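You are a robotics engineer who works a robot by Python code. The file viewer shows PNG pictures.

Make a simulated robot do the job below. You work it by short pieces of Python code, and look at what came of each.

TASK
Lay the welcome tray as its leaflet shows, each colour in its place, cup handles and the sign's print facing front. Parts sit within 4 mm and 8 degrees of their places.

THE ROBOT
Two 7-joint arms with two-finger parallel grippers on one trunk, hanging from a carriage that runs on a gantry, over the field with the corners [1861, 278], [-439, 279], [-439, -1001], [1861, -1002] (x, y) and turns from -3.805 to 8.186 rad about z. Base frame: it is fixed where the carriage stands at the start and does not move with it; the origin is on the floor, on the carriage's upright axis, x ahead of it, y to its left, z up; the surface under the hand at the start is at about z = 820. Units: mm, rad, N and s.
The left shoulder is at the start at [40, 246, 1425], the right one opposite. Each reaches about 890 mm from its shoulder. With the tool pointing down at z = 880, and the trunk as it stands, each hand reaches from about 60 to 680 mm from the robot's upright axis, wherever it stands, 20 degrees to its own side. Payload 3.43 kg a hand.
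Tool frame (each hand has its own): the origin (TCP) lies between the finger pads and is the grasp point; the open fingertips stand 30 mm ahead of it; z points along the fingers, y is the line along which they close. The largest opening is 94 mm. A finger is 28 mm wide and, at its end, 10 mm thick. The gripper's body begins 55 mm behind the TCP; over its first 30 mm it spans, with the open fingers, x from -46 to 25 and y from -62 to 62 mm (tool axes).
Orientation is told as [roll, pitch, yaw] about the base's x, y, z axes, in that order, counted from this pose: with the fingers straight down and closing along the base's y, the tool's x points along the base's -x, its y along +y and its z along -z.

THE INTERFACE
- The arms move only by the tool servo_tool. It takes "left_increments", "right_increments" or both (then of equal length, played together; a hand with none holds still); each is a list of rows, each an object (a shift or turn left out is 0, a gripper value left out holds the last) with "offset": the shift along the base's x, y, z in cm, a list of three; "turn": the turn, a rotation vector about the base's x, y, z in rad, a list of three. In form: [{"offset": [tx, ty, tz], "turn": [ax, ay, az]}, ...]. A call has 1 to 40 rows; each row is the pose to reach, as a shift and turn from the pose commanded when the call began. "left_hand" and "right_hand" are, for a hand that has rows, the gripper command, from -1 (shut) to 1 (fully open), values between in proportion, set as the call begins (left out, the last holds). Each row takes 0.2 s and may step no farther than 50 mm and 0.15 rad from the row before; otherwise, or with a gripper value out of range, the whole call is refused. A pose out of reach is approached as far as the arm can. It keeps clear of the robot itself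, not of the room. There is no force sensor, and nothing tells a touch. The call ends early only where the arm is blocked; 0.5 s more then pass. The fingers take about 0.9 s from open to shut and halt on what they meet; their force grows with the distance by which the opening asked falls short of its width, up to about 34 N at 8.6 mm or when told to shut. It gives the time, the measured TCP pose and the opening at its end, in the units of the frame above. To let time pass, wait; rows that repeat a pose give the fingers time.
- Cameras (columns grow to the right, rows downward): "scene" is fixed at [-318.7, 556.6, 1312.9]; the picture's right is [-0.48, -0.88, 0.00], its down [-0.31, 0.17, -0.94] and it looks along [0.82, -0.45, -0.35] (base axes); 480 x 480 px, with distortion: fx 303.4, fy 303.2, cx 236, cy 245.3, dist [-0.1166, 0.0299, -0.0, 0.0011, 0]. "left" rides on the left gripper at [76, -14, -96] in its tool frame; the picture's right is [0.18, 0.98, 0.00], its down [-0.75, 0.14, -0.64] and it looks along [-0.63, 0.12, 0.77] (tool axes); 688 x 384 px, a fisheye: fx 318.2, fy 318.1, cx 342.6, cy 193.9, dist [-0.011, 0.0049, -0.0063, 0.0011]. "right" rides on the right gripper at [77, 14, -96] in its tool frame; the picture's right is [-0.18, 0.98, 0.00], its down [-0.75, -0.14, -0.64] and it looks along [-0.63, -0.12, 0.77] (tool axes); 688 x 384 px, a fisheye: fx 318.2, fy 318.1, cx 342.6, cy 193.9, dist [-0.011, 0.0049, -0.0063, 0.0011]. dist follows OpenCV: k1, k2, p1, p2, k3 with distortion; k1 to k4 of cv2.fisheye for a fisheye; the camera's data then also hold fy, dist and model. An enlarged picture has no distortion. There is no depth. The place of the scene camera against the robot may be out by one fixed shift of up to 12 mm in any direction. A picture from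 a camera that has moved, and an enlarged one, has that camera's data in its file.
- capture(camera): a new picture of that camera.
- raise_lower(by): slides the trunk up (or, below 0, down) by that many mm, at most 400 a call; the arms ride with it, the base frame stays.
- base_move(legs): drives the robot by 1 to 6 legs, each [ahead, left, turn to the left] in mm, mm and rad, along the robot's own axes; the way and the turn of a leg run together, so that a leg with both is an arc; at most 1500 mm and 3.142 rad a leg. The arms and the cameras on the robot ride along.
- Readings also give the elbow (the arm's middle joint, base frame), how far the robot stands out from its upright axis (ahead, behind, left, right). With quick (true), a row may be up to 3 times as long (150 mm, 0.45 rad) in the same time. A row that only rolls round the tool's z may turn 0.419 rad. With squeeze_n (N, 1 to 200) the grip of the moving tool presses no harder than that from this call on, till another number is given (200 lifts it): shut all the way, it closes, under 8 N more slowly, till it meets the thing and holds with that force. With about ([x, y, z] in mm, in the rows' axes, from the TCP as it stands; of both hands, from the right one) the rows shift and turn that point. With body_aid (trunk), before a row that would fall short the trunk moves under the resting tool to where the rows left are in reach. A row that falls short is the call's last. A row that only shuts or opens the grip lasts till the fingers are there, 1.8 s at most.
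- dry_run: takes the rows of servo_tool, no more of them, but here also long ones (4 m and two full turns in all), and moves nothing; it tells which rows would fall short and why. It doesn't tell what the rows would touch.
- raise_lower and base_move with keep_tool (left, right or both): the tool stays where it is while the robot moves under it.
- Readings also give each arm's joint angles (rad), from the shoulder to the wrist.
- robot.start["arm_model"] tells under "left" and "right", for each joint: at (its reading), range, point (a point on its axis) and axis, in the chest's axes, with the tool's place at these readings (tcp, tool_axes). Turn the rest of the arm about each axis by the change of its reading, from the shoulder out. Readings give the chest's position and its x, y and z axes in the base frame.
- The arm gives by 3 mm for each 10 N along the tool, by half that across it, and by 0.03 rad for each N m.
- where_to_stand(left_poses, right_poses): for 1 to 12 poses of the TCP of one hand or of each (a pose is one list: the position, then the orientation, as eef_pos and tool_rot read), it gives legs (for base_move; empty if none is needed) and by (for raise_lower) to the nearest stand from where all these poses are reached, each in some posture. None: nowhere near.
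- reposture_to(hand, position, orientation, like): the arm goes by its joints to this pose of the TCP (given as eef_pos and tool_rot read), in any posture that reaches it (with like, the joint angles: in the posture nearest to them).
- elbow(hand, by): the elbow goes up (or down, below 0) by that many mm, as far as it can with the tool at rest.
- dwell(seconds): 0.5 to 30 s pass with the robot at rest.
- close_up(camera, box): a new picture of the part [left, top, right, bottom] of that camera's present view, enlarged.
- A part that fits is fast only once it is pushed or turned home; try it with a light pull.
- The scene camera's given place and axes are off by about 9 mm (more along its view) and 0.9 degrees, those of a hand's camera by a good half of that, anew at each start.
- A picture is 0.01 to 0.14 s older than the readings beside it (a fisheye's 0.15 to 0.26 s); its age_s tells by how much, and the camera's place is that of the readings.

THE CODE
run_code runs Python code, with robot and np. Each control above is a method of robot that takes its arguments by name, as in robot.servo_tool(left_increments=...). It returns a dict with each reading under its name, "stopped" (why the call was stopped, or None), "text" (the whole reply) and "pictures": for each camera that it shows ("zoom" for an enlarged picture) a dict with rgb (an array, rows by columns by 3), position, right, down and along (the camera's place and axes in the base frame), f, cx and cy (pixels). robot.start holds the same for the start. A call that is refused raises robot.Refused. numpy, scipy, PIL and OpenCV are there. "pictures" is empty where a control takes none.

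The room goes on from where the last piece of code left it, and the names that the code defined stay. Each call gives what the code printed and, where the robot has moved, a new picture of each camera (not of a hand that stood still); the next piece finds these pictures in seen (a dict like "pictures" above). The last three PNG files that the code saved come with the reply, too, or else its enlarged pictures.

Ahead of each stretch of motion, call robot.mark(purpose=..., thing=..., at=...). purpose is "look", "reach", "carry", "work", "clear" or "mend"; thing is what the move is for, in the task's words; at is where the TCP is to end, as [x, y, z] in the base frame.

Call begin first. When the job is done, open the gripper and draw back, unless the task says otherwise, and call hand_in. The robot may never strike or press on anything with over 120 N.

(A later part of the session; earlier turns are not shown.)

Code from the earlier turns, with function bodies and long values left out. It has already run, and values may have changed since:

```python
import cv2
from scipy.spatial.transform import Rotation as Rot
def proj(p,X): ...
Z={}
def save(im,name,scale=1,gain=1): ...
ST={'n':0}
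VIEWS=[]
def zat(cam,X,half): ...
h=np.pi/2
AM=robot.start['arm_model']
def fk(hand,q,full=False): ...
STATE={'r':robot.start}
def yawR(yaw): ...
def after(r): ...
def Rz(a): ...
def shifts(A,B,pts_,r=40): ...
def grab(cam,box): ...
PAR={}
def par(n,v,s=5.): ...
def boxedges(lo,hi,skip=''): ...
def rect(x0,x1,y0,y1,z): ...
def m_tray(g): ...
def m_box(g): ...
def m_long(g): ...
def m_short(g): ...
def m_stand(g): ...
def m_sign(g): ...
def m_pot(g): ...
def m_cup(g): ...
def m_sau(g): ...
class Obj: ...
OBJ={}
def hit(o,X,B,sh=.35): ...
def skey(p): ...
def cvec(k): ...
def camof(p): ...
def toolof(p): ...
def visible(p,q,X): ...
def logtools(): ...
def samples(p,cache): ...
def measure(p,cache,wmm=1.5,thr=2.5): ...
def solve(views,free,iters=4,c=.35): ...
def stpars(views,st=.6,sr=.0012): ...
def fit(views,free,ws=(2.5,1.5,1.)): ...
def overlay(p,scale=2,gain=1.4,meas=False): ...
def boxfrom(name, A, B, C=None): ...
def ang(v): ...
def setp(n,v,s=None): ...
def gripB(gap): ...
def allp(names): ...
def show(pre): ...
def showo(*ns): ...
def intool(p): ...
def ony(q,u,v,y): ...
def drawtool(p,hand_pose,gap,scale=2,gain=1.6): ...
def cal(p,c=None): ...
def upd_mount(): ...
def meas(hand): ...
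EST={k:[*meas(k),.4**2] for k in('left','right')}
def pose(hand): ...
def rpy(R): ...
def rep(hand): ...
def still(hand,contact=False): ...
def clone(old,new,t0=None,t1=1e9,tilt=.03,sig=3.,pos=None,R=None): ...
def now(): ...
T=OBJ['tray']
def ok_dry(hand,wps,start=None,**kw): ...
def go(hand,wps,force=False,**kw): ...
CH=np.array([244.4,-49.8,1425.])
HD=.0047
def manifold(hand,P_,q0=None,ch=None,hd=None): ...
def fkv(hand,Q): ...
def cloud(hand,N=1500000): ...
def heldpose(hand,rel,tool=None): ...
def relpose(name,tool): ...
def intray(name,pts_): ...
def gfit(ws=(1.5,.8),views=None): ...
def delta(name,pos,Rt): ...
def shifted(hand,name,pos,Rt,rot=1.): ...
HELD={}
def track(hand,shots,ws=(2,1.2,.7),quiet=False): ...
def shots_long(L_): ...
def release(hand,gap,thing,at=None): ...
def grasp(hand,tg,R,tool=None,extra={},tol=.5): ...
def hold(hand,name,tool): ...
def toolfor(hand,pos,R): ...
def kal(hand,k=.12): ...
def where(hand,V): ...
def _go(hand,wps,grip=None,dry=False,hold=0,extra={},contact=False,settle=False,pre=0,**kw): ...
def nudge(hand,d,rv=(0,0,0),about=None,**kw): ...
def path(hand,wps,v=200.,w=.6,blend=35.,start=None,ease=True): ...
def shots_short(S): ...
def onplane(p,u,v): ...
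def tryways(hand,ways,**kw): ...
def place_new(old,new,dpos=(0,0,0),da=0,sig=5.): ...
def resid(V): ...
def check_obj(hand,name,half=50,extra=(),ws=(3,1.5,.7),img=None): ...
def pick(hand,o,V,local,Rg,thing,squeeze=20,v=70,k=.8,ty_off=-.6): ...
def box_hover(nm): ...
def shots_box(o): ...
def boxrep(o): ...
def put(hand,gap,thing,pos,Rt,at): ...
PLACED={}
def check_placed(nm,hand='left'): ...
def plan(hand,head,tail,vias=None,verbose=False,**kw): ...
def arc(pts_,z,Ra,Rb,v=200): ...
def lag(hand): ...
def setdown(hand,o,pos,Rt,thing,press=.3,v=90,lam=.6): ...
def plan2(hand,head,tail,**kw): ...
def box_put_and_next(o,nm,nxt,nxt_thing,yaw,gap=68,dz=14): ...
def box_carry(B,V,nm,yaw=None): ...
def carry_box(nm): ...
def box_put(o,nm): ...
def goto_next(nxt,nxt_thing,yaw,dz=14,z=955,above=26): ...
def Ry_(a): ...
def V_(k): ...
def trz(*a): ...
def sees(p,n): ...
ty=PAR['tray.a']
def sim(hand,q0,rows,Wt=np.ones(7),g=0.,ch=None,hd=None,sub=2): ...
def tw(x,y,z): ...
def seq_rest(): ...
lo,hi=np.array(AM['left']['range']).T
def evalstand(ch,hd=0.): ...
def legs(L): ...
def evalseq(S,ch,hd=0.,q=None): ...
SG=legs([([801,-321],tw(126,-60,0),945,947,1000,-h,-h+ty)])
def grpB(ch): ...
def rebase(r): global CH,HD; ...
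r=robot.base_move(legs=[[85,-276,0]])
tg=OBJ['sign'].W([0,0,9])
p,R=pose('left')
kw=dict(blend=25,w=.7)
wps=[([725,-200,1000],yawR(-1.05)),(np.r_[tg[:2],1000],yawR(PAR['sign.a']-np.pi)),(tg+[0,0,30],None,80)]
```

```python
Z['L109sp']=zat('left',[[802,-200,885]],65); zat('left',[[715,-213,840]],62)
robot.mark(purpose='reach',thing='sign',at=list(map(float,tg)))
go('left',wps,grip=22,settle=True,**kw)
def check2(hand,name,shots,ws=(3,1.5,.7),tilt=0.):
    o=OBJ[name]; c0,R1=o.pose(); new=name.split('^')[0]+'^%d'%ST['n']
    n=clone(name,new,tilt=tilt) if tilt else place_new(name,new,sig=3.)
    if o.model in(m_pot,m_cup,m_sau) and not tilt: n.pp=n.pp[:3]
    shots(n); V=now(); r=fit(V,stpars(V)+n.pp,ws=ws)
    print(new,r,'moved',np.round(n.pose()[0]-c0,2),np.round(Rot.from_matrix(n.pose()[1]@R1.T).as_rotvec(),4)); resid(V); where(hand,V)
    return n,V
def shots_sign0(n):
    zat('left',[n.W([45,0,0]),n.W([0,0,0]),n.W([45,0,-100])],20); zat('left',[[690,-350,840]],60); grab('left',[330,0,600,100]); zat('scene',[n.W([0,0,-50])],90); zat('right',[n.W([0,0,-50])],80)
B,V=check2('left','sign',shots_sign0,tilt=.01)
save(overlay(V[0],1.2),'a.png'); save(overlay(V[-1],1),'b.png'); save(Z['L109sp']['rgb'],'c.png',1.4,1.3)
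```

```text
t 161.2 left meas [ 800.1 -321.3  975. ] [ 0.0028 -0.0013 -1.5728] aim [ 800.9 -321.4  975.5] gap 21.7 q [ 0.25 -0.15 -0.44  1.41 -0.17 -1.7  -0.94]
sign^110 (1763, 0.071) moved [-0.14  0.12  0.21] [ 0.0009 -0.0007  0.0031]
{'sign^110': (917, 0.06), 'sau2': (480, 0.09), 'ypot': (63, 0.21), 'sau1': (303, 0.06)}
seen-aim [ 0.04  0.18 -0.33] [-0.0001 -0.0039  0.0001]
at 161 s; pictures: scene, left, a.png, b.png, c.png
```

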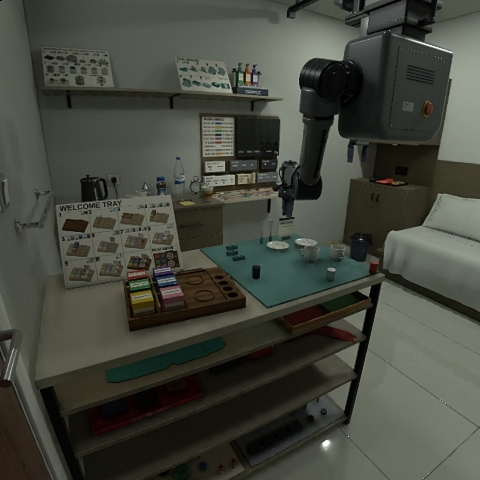

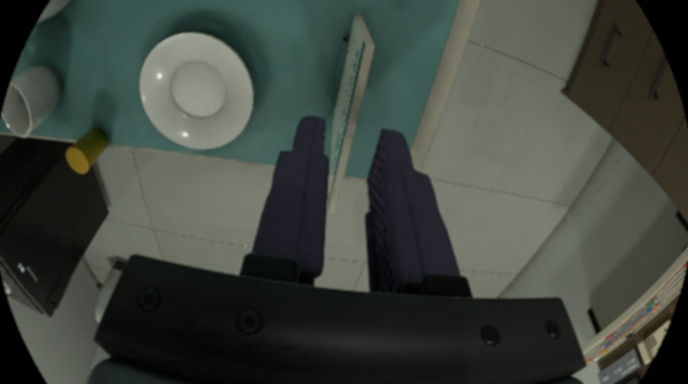

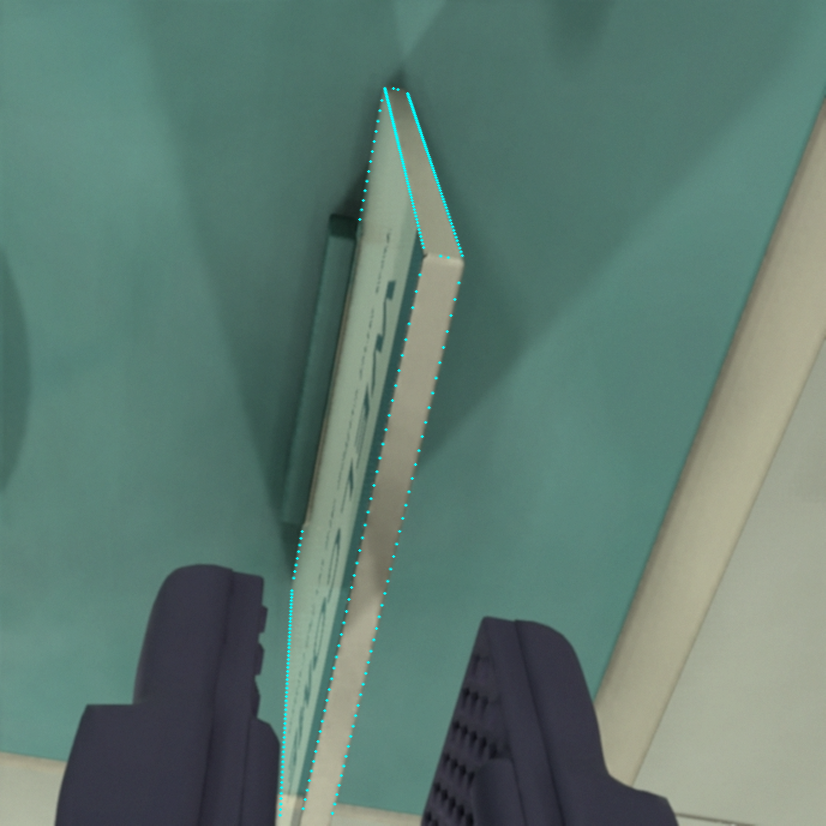

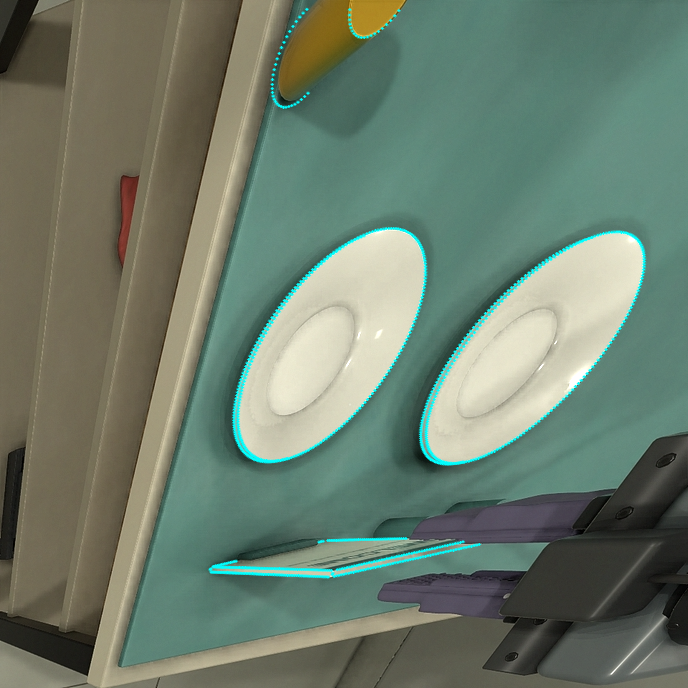

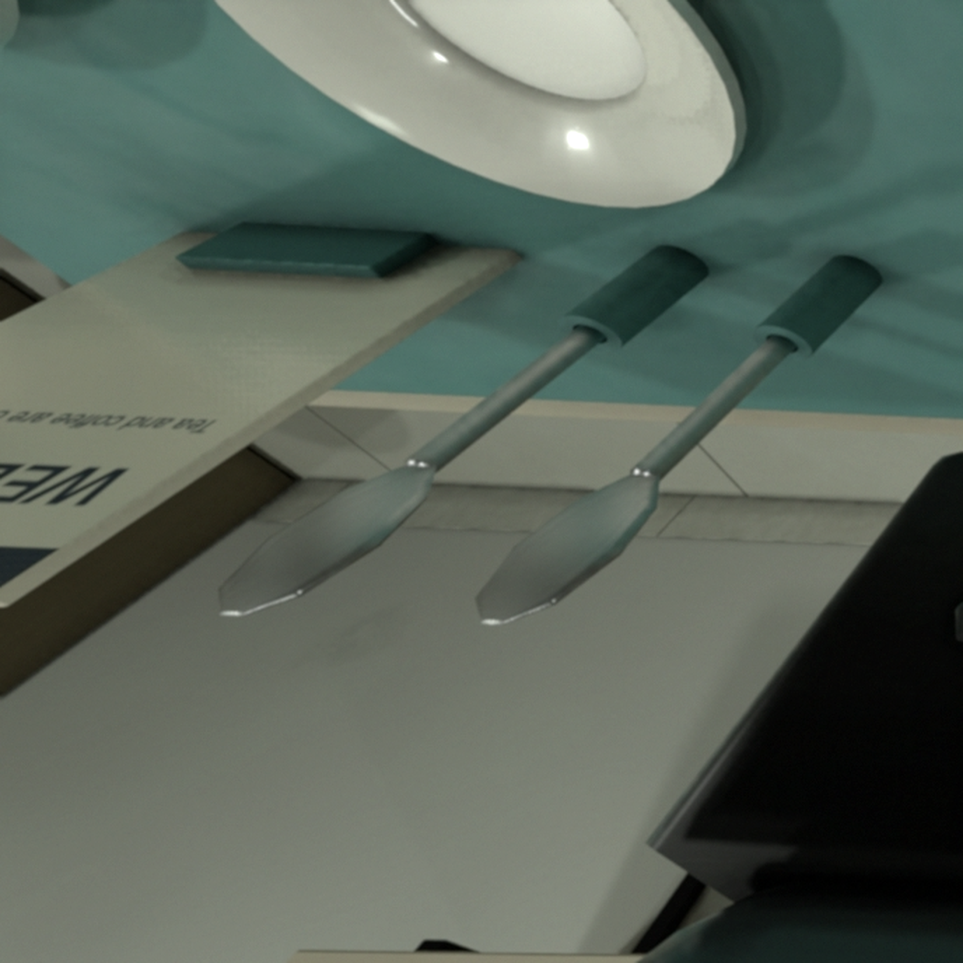

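```python
pick('left',B,V,[0,0,9.2],yawR(PAR[B.name+'.a']-np.pi),'sign',squeeze=200)
print(HELD['left'][1])
p,R=pose('left'); GX,GY=125.85,-60.1
tp,tR=toolfor('left',T.W([GX,GY,PAR['Gh']+4]),Rz(ty+h)); print(tp,rpy(tR))
wps=[(p+[0,0,24],None,70),([745,-275,992],None),(np.r_[tp[:2],995],tR),(tp,None,45)]
print(ok_dry('left',wps+[(tp-[0,0,30],None,45)],blend=20))
assert 2<STATE['r']['left_finger_gap']<4.5
robot.mark(purpose='carry',thing='sign',at=list(map(float,tp-[0,0,30])))
go('left',wps,blend=20,settle=True)
def shots_sign(n):
    zat('left',[n.W([45,0,0]),n.W([10,0,-20]),n.W([45,0,-110])],20); zat('left',[T.W([126,-20,0]),T.W([56,-58,0]),T.W([95,-138,0])],30); grab('left',[30,0,330,220]); zat('scene',[n.W([0,0,-70])],85); zat('scene',[T.W([30,-70,0])],130)
def signrep(o): print(np.round(intray(o.name,[[-45,0,-PAR['Gh']],[45,0,-PAR['Gh']],[0,0,-PAR['Gh']],[0,0,0]]),2),GX,GY)
o,V=track('left',shots_sign,ws=(3,2,1.2,.7)); signrep(o); where('left',V); resid(V)
save(overlay(V[0],1.2),'a.png'); save(overlay(V[-2],1.6,1.6),'b.png')
```

```text
t 162.7 left meas [ 800.4 -322.7  946.9] [ 0.0022 -0.0001 -1.573 ] aim [ 801.4 -321.4  946.3] gap 21.7 q [ 0.26 -0.14 -0.45  1.33 -0.17 -1.62 -0.93]
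t 163.4 left meas [ 800.3 -322.9  946.9] [ 0.0021 -0.0002 -1.573 ] aim [ 801.4 -321.4  946.3] gap 3.1 q [ 0.26 -0.14 -0.45  1.33 -0.17 -1.62 -0.93]
(array([-0.01292981, -0.57876765,  9.19996641]), array([[ 0.99999901, -0.00000324,  0.00140541],
       [ 0.        , -0.99999734, -0.00230786],
       [ 0.00140542,  0.00230786, -0.99999635]]))
[621.34375555 234.36178316 977.10113555] [-0.00230787  0.00140541 -1.67632574]
(True, 'every row is in reach')
t 168.6 left meas [621.6 234.7 978.1] [ 0.0005  0.0032 -1.6755] aim [621.4 234.4 977.2] gap 3.0 q [ 0.07  0.    1.02  1.73 -0.32 -1.77 -2.38]
(6567, 0.124) in hand [ 1.13 -0.48  9.74] slip [1.14 0.1  0.54] [0.003  0.0011 0.0012] stn [-0.12 -0.15  0.7 ]
[[ 126.61 -103.21    4.07]
 [ 126.73  -13.21    4.33]
 [ 126.67  -58.21    4.2 ]
 [ 126.73  -58.53  113.47]] 125.85 -60.1
seen-aim [0.73 0.35 0.61] [ 0.0016 -0.0021 -0.0003]
{'sign^110~114': (681, 0.06), 'tray': (4333, 0.15), 'blue!': (477, 0.09), 'long4': (124, 0.05), 'pink!': (396, 0.11), 'purple!': (468, 0.14), 'red!': (5, 0.11), 'sh1!': (67, 0.06), 'sh2!': (16, 0.15)}
at 169 s; pictures: scene, left, a.png, b.png
```

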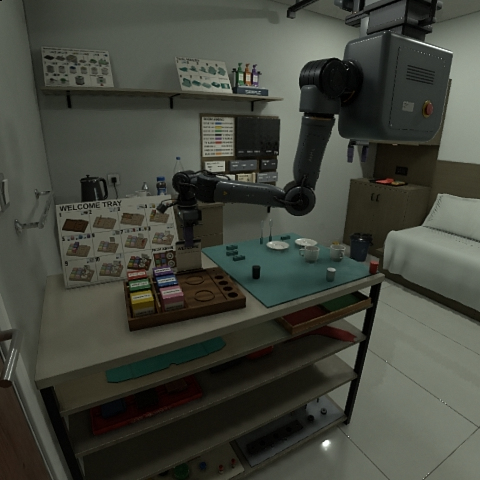

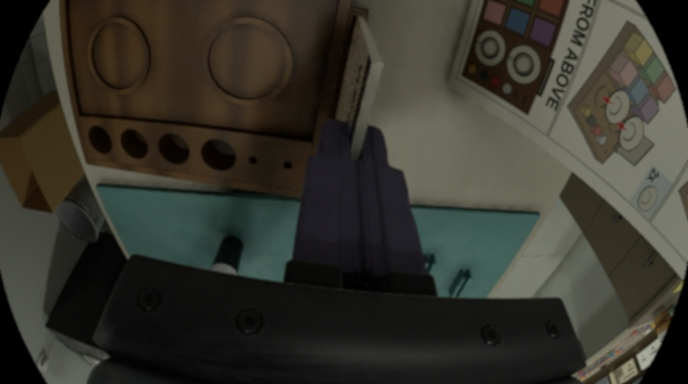

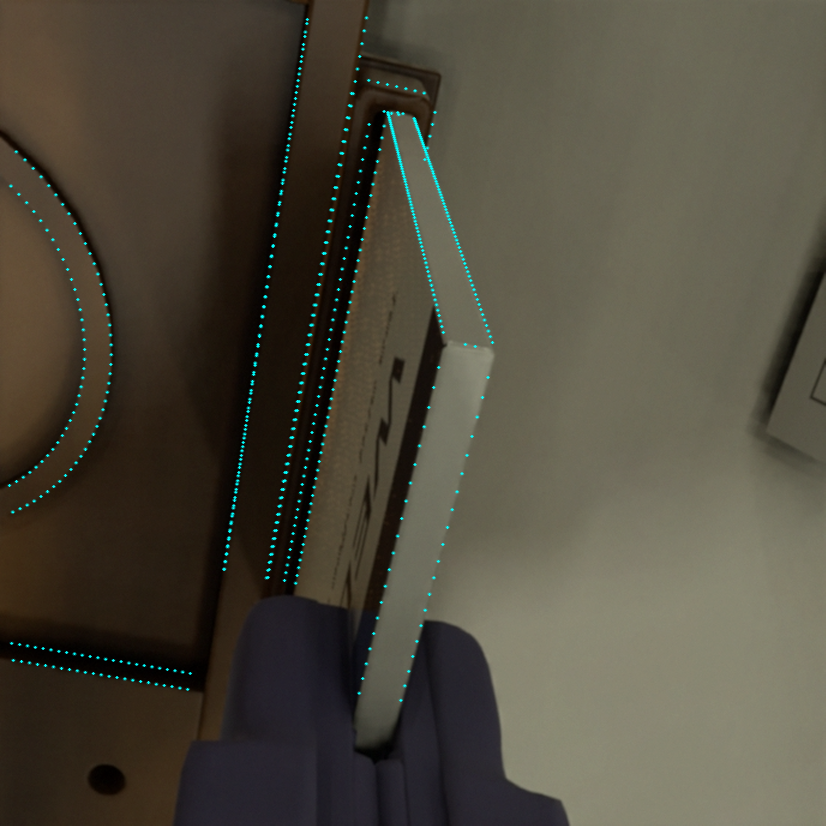

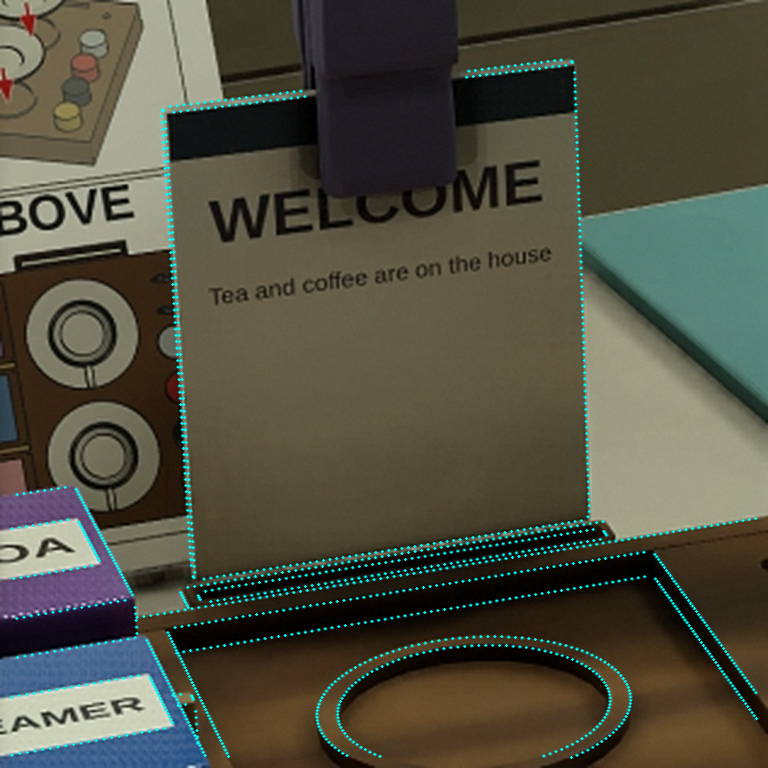

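```python
robot.mark(purpose='work',thing='sign',at=list(map(float,tp-[0,0,30])))
p,R=pose('left'); d=Rz(ty)@[-.6,-1.65,0]
go('left',[(p+d+[0,0,-1.5],None,6),(p+d+[0,0,-9],None,12)],blend=5,settle=True,contact=True,ease=False)
o,V=track('left',shots_sign,ws=(3,2,1.2,.7)); signrep(o); where('left',V)
save(overlay(V[-2],1.6,1.6),'b.png')
```

```text
t 170.5 left meas [619.9 233.2 968.7] [ 0.0002  0.0032 -1.6757] aim [620.6 232.8 968.2] gap 3.0 q [ 0.06  0.    1.02  1.71 -0.32 -1.75 -2.37]
(6699, 0.128) in hand [ 0.8  -0.1  11.31] slip [-0.33  0.38  1.57] [-0.0005  0.0015 -0.0055] stn [ 1.92 -0.11  0.14]
[[ 126.83 -104.82   -6.47]
 [ 126.46  -14.82   -6.11]
 [ 126.64  -59.82   -6.29]
 [ 126.65  -60.26  102.98]] 125.85 -60.1
seen-aim [0.87 0.59 0.69] [ 0.0012 -0.002  -0.0003]
at 170 s; pictures: scene, left, b.png
```

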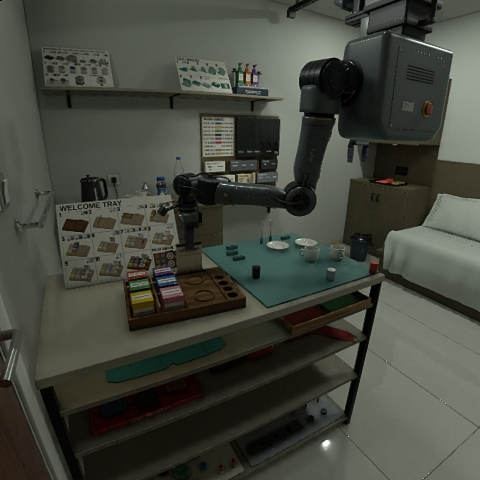

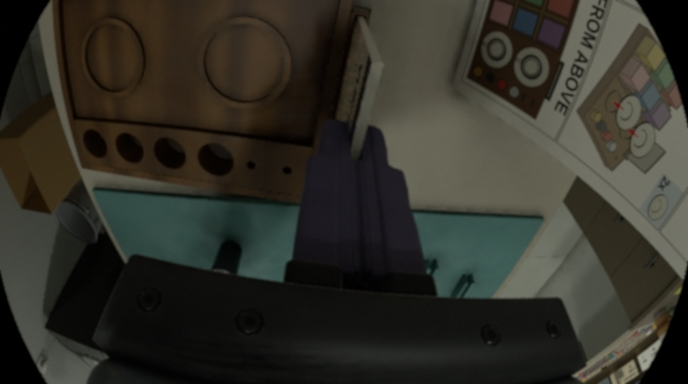

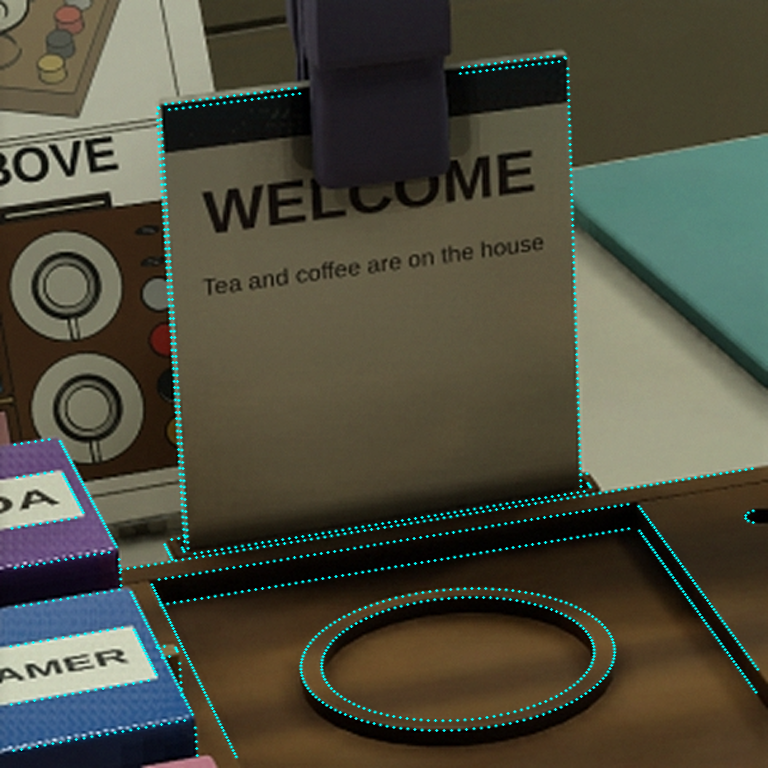

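```python
nm,rel_=HELD['left']; HELD['left']=(nm,(np.array([1.1,-.48,9.75]),rel_[1]))
nudge('left',[-.3,-.1,-17],v=25)
o,V=track('left',shots_sign,ws=(1.5,1,.7)); signrep(o); where('left',V)
save(overlay(V[-2],1.6,1.6),'b.png')
```

```text
t 172.3 left meas [622.5 233.8 954.7] [ 0.0005  0.0002 -1.6768] aim [620.3 232.8 951.2] gap 3.0 q [ 0.06  0.01  1.01  1.67 -0.32 -1.71 -2.36]
(6833, 0.143) in hand [ 1.1  -0.32  9.83] slip [-0.    0.16  0.08] [-0.0006 -0.0013  0.0005] stn [-1.24 -0.45 -0.28]
[[ 126.97 -104.46  -19.24]
 [ 126.75  -14.46  -19.29]
 [ 126.86  -59.46  -19.26]
 [ 126.88  -59.39   90.  ]] 125.85 -60.1
seen-aim [1.63 1.3  3.24] [-0.0021 -0.0013 -0.0014]
at 172 s; pictures: scene, left, b.png
```

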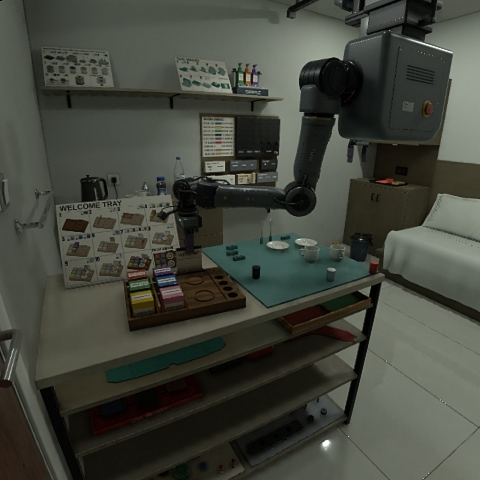

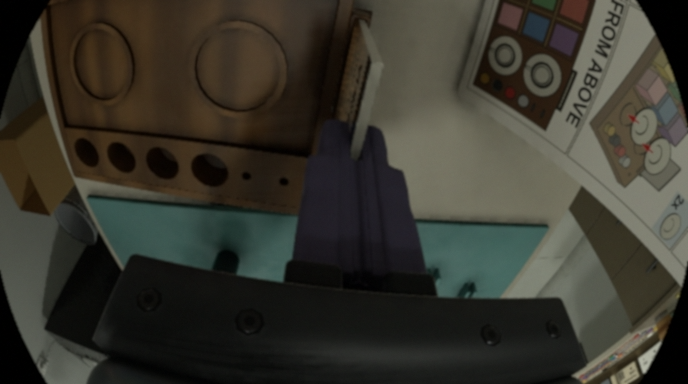

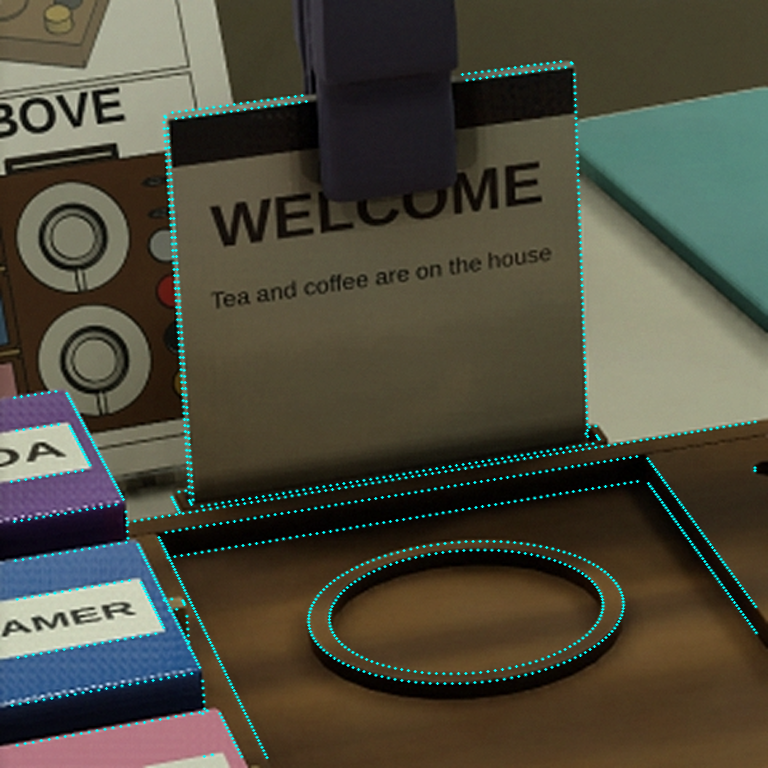

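```python
p,R=pose('left'); c0,R1=o.pose()
robot.mark(purpose='clear',thing='sign',at=list(map(float,p+[0,0,40])))
go('left',[(p+[1,.7,2.5],None)],grip=22,hold=2,contact=True)
PLACED['sign']=clone(HELD.pop('left')[0],'sign!',sig=2,tilt=.02)
go('left',[(p+[1,.7,42],None)],v=130)
robot.mark(purpose='reach',thing='grey pot',at=[368,-194,886])
r=robot.base_move(legs=[[-155,-2,0]]); rebase(r)
n=PLACED['sign']; zat('scene',[n.W([0,0,-50])],85); zat('left',[n.W([0,0,-50])],70); V=now(); fit(V,stpars(V)+n.pp,ws=(2,1,.7)); signrep(n)
p8=[p for p in VIEWS if p['st']==8 and p['f']>700][0]; q=camof(p8); im=cv2.resize(np.clip(p8['rgb']*1.8,0,255).astype('uint8'),None,fx=2,fy=2)
a=np.linspace(0,2*np.pi,100)
for dz,col in[(-20,(255,0,0)),(-24,(0,255,0)),(-28,(0,255,255))]:
    for u in proj(q,T.W(np.c_[PAR['Tp1']+PAR['Trp']*np.cos(a),PAR['Thy']+PAR['Trp']*np.sin(a),a*0+dz])): cv2.circle(im,(int(u[0]*2),int(u[1]*2)),1,col,-1)
save(im[:400,350:850],'a.png',1.5)
```

```text
t 173.2 left meas [622.3 233.5 954.4] [ 0.0004 -0.001  -1.6773] aim [621.3 233.5 953.7] gap 21.6 q [ 0.06  0.01  1.01  1.66 -0.32 -1.71 -2.36]
t 174.4 left meas [620.5 229.9 993.2] [-0.0003 -0.0003 -1.6774] aim [621.2 233.1 993.2] gap 21.6 q [ 0.09 -0.01  1.04  1.78 -0.33 -1.82 -2.38]
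chest [ 178.9 -330.2 1464.4] -0.012500598949053133
t 176.6 left meas [470.6 228.9 994.3] [ 0.0006 -0.0002 -1.6814] aim [470.6 228.9 994.3] gap 21.6 q [ 0.09 -0.01  1.04  1.78 -0.33 -1.82 -2.38]
[[ 127.21 -104.53  -18.51]
 [ 127.49  -14.53  -18.77]
 [ 127.35  -59.53  -18.64]
 [ 125.99  -59.2    90.62]] 125.85 -60.1
at 177 s; pictures: scene, right, left, a.png
```

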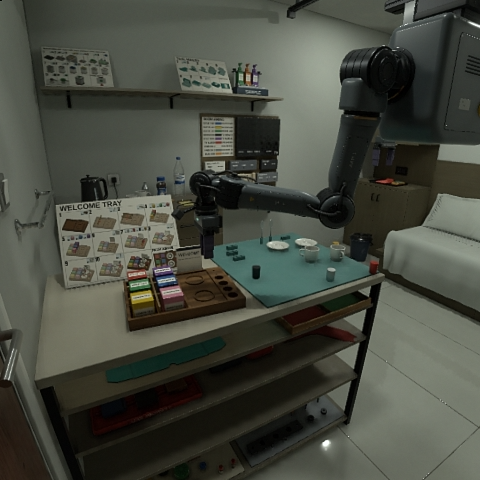

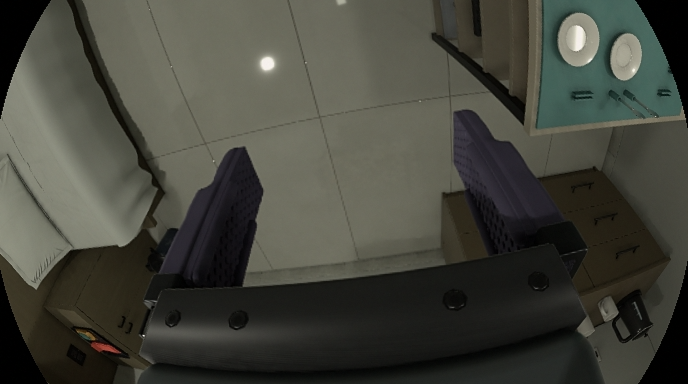

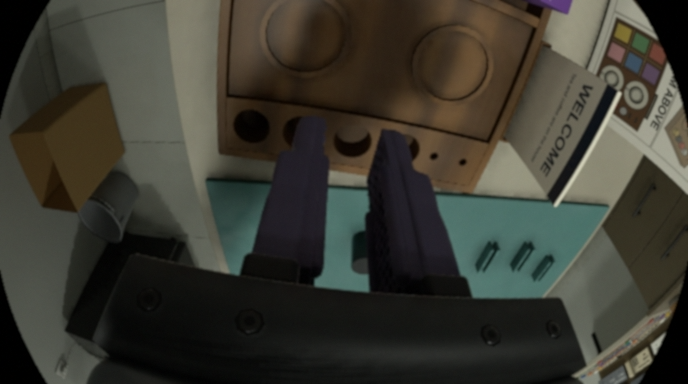

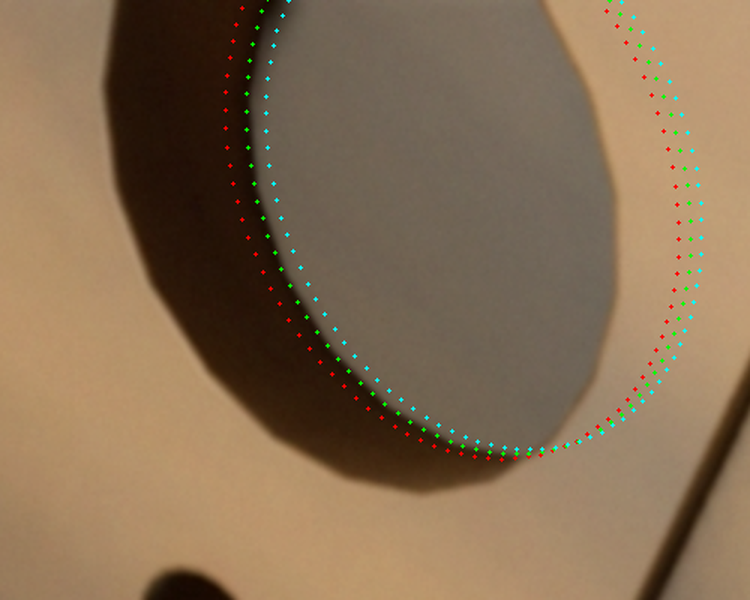

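```python
def azim(a):
    sh=CH[:2]+Rz(HD)[:2,:2]@[40,246]; return float(np.arctan2(a[1]-sh[1],a[0]-sh[0]))
def shots_pot0(n):
    zat('left',[n.W([0,0,-15])],32); zat('scene',[n.W([0,0,-20])],70); grab('left',[150,0,540,200])
def reach_pot(name,thing,yaw,head=(),z=940):
    tg=OBJ[name].W([0,0,16]); kw=dict(blend=20,w=.7)
    tail=[(np.r_[tg[:2],z],yawR(yaw)),(tg+[0,0,22],None,70)]
    wps=plan('left',list(head),tail+[(tg,None,60)],vias=[0,40,-40,80,-80,120],**kw)[:-1]
    robot.mark(purpose='reach',thing=thing,at=list(map(float,tg)))
    go('left',wps,grip=42,settle=True,**kw)
    B,V=check2('left',name,shots_pot0); save(overlay(V[0],1),'a.png'); return B,V
yw=azim([368,-194])-.8; print(yw)
B,V=reach_pot('silver','grey pot',yw)
```

```text
-1.4424472198871747
way 0 200
t 181.2 left meas [ 367.1 -191.7  909.5] [ 0.0004 -0.0003 -1.441 ] aim [ 367.9 -193.4  908.6] gap 41.9 q [-0.52  0.35 -0.59  2.08  0.26 -1.46 -1.02]
silver^124 (254, 0.237) moved [ 0.47 -1.15 -0.9 ] [0. 0. 0.]
{'silver^124': (242, 0.25), 'cup1': (12, 0.07)}
seen-aim [-0.36  2.09  0.99] [-0.      0.0021  0.0029]
at 181 s; pictures: scene, left, a.png
```

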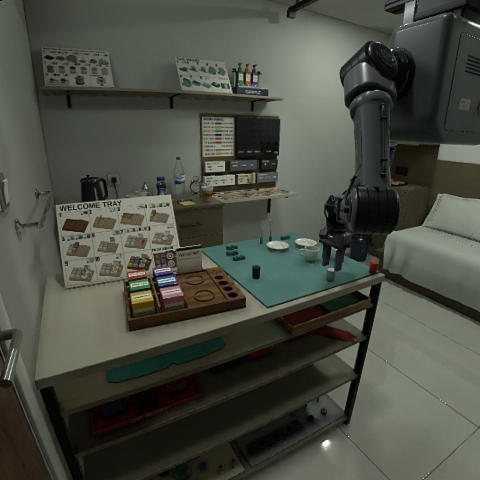

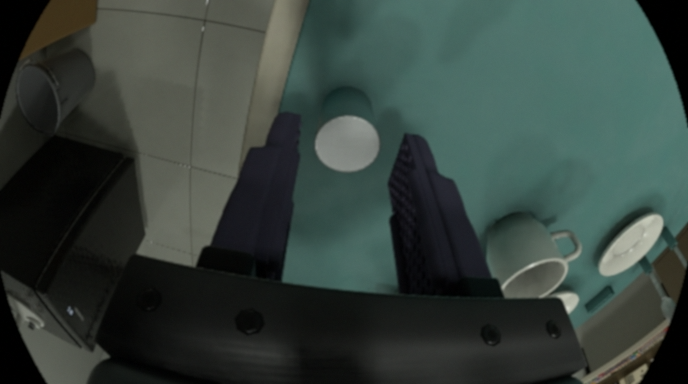

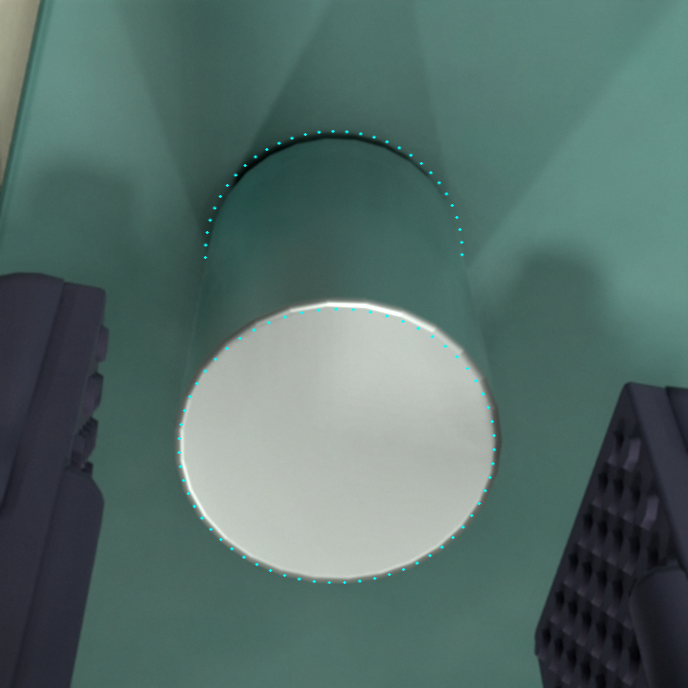

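```python
def sil(r,z0,z1,N=36,c=(0,0)):
    return [('s',[c[0]+r*np.cos(a),c[1]+r*np.sin(a),z0],[c[0]+r*np.cos(a),c[1]+r*np.sin(a),z1],[np.cos(a),np.sin(a),0,np.sin(np.pi/N)]) for a in 2*np.pi*np.arange(N)/N]
def m_pot(g):
    r,H,b=g('Pr'),g('Ph'),g('Pb')
    return [('cyl',r,-H+b,-b),('cyl',r-b,-H,0)],[('c',[0,0,0],r-b),('c',[0,0,-b],r),('c',[0,0,-H+b],r)]+sil(r,-b-1,-H+b+1)
par('Pb',.6,.3); setp('Pr',14.9,.3); setp('Ph',43.5,1)
def remodel(o,model):
    o.model=model; used=[]; B_,E=model(lambda k:(used.append(k),PAR[k])[1]); o.dims=sorted(set(used)); o.ts=[]
    for e in E:
        L=np.linalg.norm(np.subtract(e[1],e[2])) if e[0]=='s' else 2*np.pi*e[2]
        n=max(1,int(L/1.5)); m=min(.3,1.2/L) if e[0]=='s' else 0; o.ts.append(m+(1-2*m)*(np.arange(n)+.5)/n)
    o.eid=np.concatenate([np.full(len(t),i) for i,t in enumerate(o.ts)])
_samples=samples
def samples(p,cache):
    q=camof(p); H_,W_=p['rgb'].shape[:2]; out=[]
    for o in OBJ.values():
        if not(o.t0<=p['st']<=o.t1) or not len(o.eid): continue
        if o.name not in cache:
            E=o.model(PAR.__getitem__)[1]; N=np.array([e[3] if len(e)>3 else [0,0,0,1] for e in E],float)[o.eid]; N[:,:3]=N[:,:3]@o.pose()[1].T; cache[o.name]=o.pts()+(N,)
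        X,T_,N=cache[o.name]; D=X-q['position']; zc=D@q['along']; uv=proj(q,X); Dp=D-T_*(D*T_).sum(1)[:,None]
        okn=np.abs((Dp*N[:,:3]).sum(1))/np.linalg.norm(Dp,axis=1)<=N[:,3]
        i=np.where(okn&(zc>20)&(uv[:,0]>6)&(uv[:,0]<W_-7)&(uv[:,1]>6)&(uv[:,1]<H_-7))[0]
        if len(i): out.append((o,i,X[i],T_[i]))
    if not out: return None
    X=np.vstack([a[2] for a in out]);T_=np.vstack([a[3] for a in out]); nm=np.concatenate([[a[0].name]*len(a[1]) for a in out]); ii=np.concatenate([a[1] for a in out]); ee=np.concatenate([a[0].eid[a[1]]+1000*k for k,a in enumerate(out)])
    v=visible(p,q,X); X,T_,nm,ii,ee=X[v],T_[v],nm[v],ii[v],ee[v]
    if not len(X): return None
    uv=proj(q,X); t2=proj(q,X+T_*.2)-uv; t2/=np.linalg.norm(t2,axis=1)[:,None]+1e-12; n2=np.stack([-t2[:,1],t2[:,0]],1)
    cr=np.cross(T_,X-q['position']); ppm=np.abs(((proj(q,X+.2*cr/np.linalg.norm(cr,axis=1)[:,None])-uv)*n2).sum(1))/.2
    return dict(X=X,nm=nm,ii=ii,ee=ee,uv=uv,t2=t2,n2=n2,ppm=ppm)
pots=['black','silver','rpot','ypot',B.name]
for n in pots: remodel(OBJ[n],m_pot); setp(n+'.z',870.7)
for p in VIEWS: p['M']=None
setp(B.name+'.y',-193.6); setp(B.name+'.x',368.1)
vs=[p for p in VIEWS if any(sees(p,n) and OBJ[n].t0<=p['st']<=OBJ[n].t1 for n in pots)]
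print(len(vs),fit(vs,allp(pots)+stpars(V),ws=(1.5,1,.6))); show('P'); showo(*pots); where('left',V)
save(overlay(V[0],1),'a.png'); save(overlay(Z['L92pot'],1),'b.png'); save(overlay(V[1],1.5),'c.png')
```

```text
43 (42847, 0.143)
Pr=14.32 Ph=43.69 Pb=0.30
black [509.1   28.3  870.95] yaw 0.0000 r 0.0000 p 0.0000 sd [0.03, 0.03, 0.18]
silver [ 368.24 -193.45  870.33] yaw 0.0000 r 0.0000 p 0.0000 sd [0.06, 0.09, 0.21]
rpot [ 334.2  -383.45  871.71] yaw 0.0000 r 0.0000 p 0.0000 sd [0.1, 0.15, 0.26]
ypot [ 562.24 -412.74  871.29] yaw 0.0000 r 0.0000 p 0.0000 sd [0.06, 0.07, 0.16]
silver^124 [ 369.07 -194.75  869.78] yaw 0.0000 r 0.0000 p 0.0000 sd [0.35, 0.35, 0.35]
seen-aim [-0.06  2.05  0.45] [-0.0006  0.0008  0.002 ]
at 181 s; pictures: a.png, b.png, c.png
```

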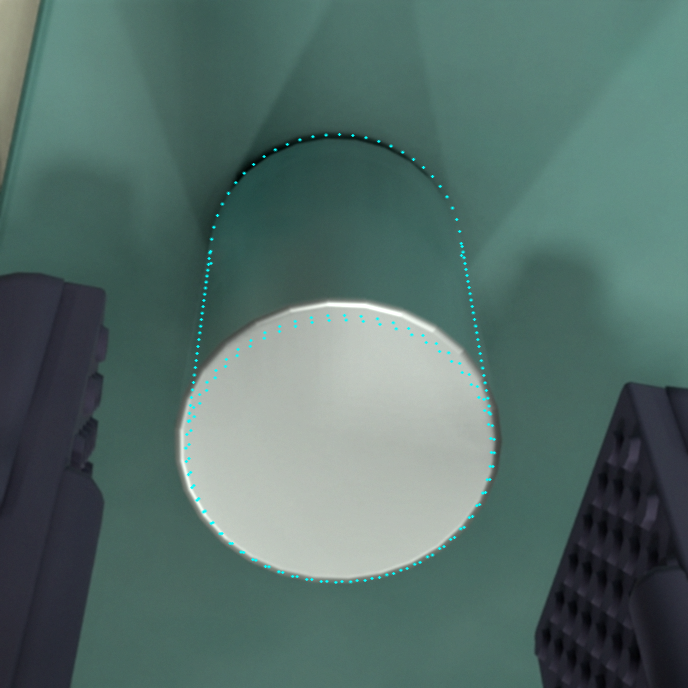

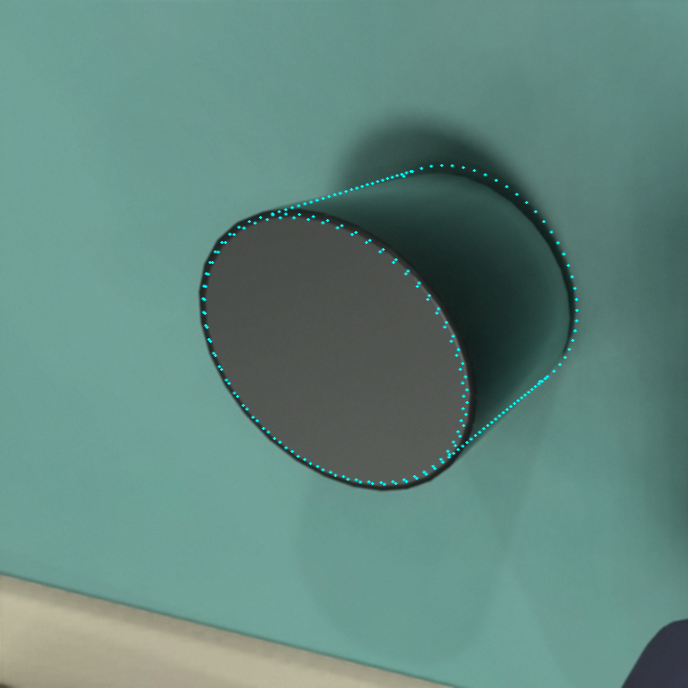

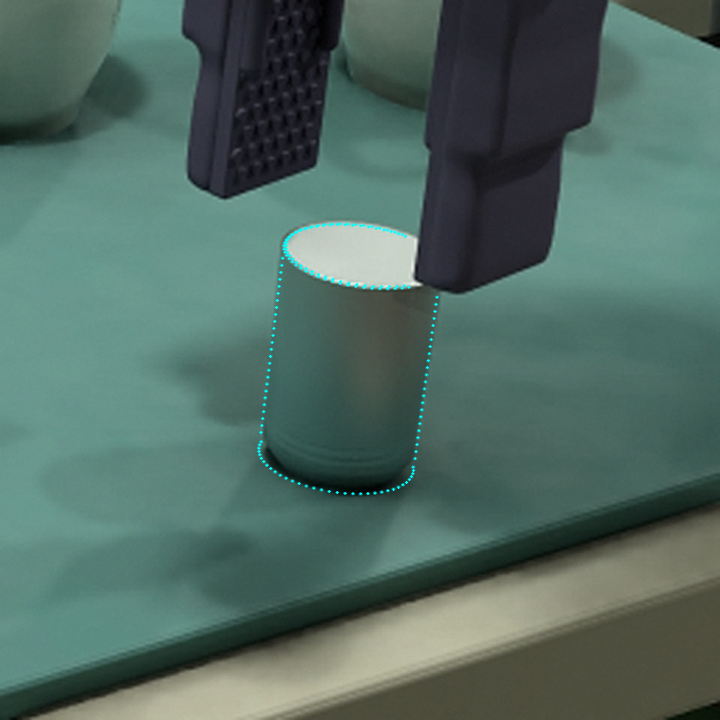

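```python
def m_pot(g):
    r,H,b,c1,c2=g('Pr'),g('Ph'),g('Pb'),g('Pc1'),g('Pc2')
    return [('cyl',r,-H+c1,-b),('cyl',r-b,-H+c1,0),('cyl',r-c2,-H,0)],[('c',[0,0,0],r-b),('c',[0,0,-b],r),('c',[0,0,-H],r-c2)]+sil(r,-b-1,-H+c1+1)
setp('Pr',14.95,.1); setp('Pb',.5,.15); setp('Ph',44,.7); par('Pc1',4,1); par('Pc2',2,1)
for n in pots: remodel(OBJ[n],m_pot); setp(n+'.z',870.9,.3)
for p in VIEWS: p['M']=None
setp(B.name+'.y',-193.6); setp(B.name+'.x',368.1)
print(len(vs),fit(vs,allp(pots)+stpars(V),ws=(1.5,1,.6))); show('P'); showo(*pots); where('left',V)
save(np.hstack([overlay(V[0],1),overlay(Z['L92pot'],1),overlay(V[1],688/480)[:688,:688]]),'a.png',.8)
```

```text
43 (42735, 0.143)
Pr=14.40 Ph=44.34 Pb=0.42 Pc1=4.00 Pc2=1.45
black [509.03  28.34 870.59] yaw 0.0000 r 0.0000 p 0.0000 sd [0.03, 0.03, 0.16]
silver [ 367.97 -193.01  870.87] yaw 0.0000 r 0.0000 p 0.0000 sd [0.06, 0.08, 0.17]
rpot [ 335.62 -385.26  870.97] yaw 0.0000 r 0.0000 p 0.0000 sd [0.52, 0.75, 0.3]
ypot [ 562.16 -412.62  870.96] yaw 0.0000 r 0.0000 p 0.0000 sd [0.06, 0.08, 0.18]
silver^124 [ 368.24 -193.62  870.74] yaw 0.0000 r 0.0000 p 0.0000 sd [0.29, 0.29, 0.24]
seen-aim [-0.43  2.1   0.57] [-0.0005  0.0006  0.0022]
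at 181 s; pictures: a.png
```

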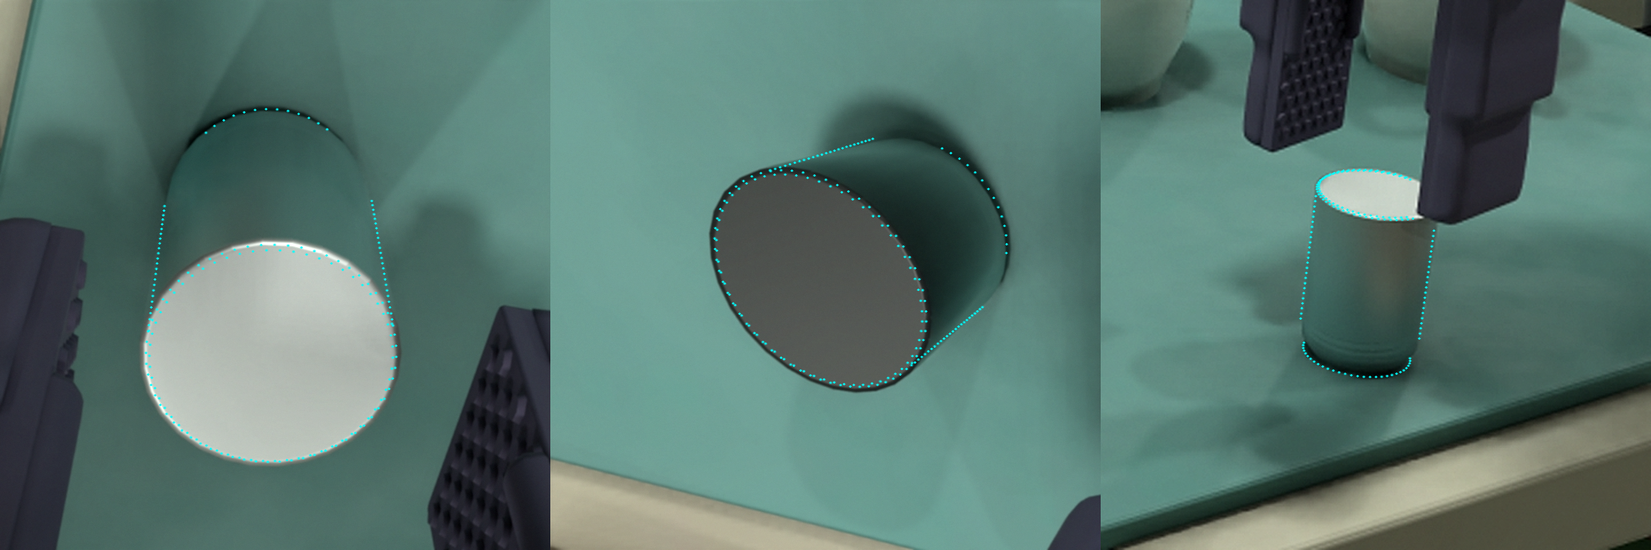

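```python
def m_pot(g):
    r,r2,H,b,c1,c2=g('Pr'),g('Pr2'),g('Ph'),g('Pb'),g('Pc1'),g('Pc2'); N=36
    S=[('s',[r*np.cos(a),r*np.sin(a),-b-1],[r2*np.cos(a),r2*np.sin(a),-H+c1+1],[np.cos(a),np.sin(a),0,np.sin(np.pi/N)]) for a in 2*np.pi*np.arange(N)/N]
    return [('cyl',r2,-H+c1,-b),('cyl',r-b,-10,0),('cyl',r2-c2,-H,0)],[('c',[0,0,0],r-b),('c',[0,0,-b],r),('c',[0,0,-H],r2-c2)]+S
setp('Pr',15,.1); par('Pr2',14.2,.4); setp('Pb',.5,.1); setp('Pc2',1.3,.5); setp('Ph',44,.5)
for n in pots: remodel(OBJ[n],m_pot); setp(n+'.z',870.9,.3)
setp('rpot.x',334.8); setp('rpot.y',-383.3)
for p in VIEWS: p['M']=None
print(len(vs),fit(vs,allp(pots)+stpars(V),ws=(1.2,.8,.6))); show('P'); showo(*pots)
HOLE={'silver':'Tp1','rpot':'Tp2','black':'Tp3','ypot':'Tp4'}; THING={'silver':'grey pot','rpot':'red pot','black':'black pot','ypot':'yellow pot'}
def shots_pot(n):
    zat('left',[n.W([0,0,-15])],34); grab('left',[400,0,670,220]); grab('left',[200,0,520,140]); zat('scene',[n.W([0,0,-25])],70); zat('scene',[T.W([0,-90,0])],130)
def potrep(o,nm): print(o.name,'bottom, top in tray',np.round(intray(o.name,[[0,0,-PAR['Ph']],[0,0,0]]),2).tolist(),'hole',round(PAR[HOLE[nm]],2),round(PAR['Thy'],2))
def pot_carry(B,V,nm,yaw,z=938):
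    pick('left',B,V,[0,0,16],yawR(yaw),THING[nm],squeeze=20)
    g=STATE['r']['left_finger_gap']; assert 26<g<31,g
    p,R=pose('left'); rel_=HELD['left'][1]; tR=yawR(ty); tp=T.W([PAR[HOLE[nm]],PAR['Thy'],PAR['Ph']+3])-tR@rel_[0]; kw=dict(blend=20,w=.7)
    wps=plan('left',[(np.r_[p[:2],z],None,150)],[(np.r_[tp[:2],z],tR),(tp,None,50),(tp-[0,0,29],None,40)],vias=[0,-40,40,-80,80,-120],**kw)[:-1]
    robot.mark(purpose='carry',thing=THING[nm],at=list(map(float,tp-[0,0,29])))
    go('left',wps,settle=True,**kw)
    o,V=track('left',shots_pot,ws=(2,1.2,.7)); potrep(o,nm); where('left',V); resid(V)
    save(np.hstack([overlay(V[0],1,1.6),overlay(V[-2],688/480,1.6)[:688,:688]]),'a.png'); return o,V
o,V=pot_carry(B,V,'silver',yw)
```

```text
43 (42864, 0.142)
Pr=14.76 Ph=44.41 Pb=0.33 Pc1=4.06 Pc2=1.01 Pr2=13.96
black [509.06  28.37 870.69] yaw 0.0000 r 0.0000 p 0.0000 sd [0.03, 0.03, 0.11]
silver [ 368.12 -193.21  870.87] yaw 0.0000 r 0.0000 p 0.0000 sd [0.06, 0.07, 0.14]
rpot [ 335.52 -384.21  870.97] yaw 0.0000 r 0.0000 p 0.0000 sd [0.42, 0.53, 0.26]
ypot [ 562.08 -412.45  871.2 ] yaw 0.0000 r 0.0000 p 0.0000 sd [0.05, 0.07, 0.11]
silver^124 [ 368.06 -193.58  870.81] yaw 0.0000 r 0.0000 p 0.0000 sd [0.27, 0.28, 0.22]
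t 182.1 left meas [ 370.2 -194.7  885.8] [ 0.0015  0.0005 -1.44  ] aim [ 369.  -195.1  886.4] gap 41.9 q [-0.52  0.31 -0.57  2.    0.25 -1.4  -1.03]
t 183.6 left meas [ 370.6 -194.2  886. ] [ 0.0016  0.0002 -1.4398] aim [ 369.  -195.1  886.4] gap 28.6 q [-0.52  0.31 -0.57  2.    0.24 -1.4  -1.03]
way 0 200
t 187.7 left meas [523.  167.  917.5] [-0.0007 -0.0044 -0.109 ] aim [523.1 167.2 918. ] gap 28.6 q [ 0.01  0.02  0.59  1.58  0.52 -1.61 -1.21]
(5894, 0.108) in hand [ 1.74 -0.38 13.63] slip [ 1.74  0.22 -2.37] [-0.0003 -0.0033 -0.0088] stn [-0.44  0.96  1.07]
silver^124~128 bottom, top in tray [[35.73, -138.06, 4.84], [35.41, -138.04, 49.25]] hole 35.88 -137.82
seen-aim [ 1.27 -0.44 -0.45] [-0.0004 -0.0036 -0.0038]
{'silver^124~128': (196, 0.13), 'tray': (4618, 0.1), 'blue!': (266, 0.13), 'green!': (139, 0.11), 'long4': (28, 0.21), 'pink!': (279, 0.1), 'purple!': (120, 0.06), 'red!': (10, 0.67), 'sh1!': (57, 0.13), 'sh2!': (66, 0.14), 'yellow2!': (17, 0.16), 'sign!': (98, 0.07)}
at 188 s; pictures: scene, left, a.png
```

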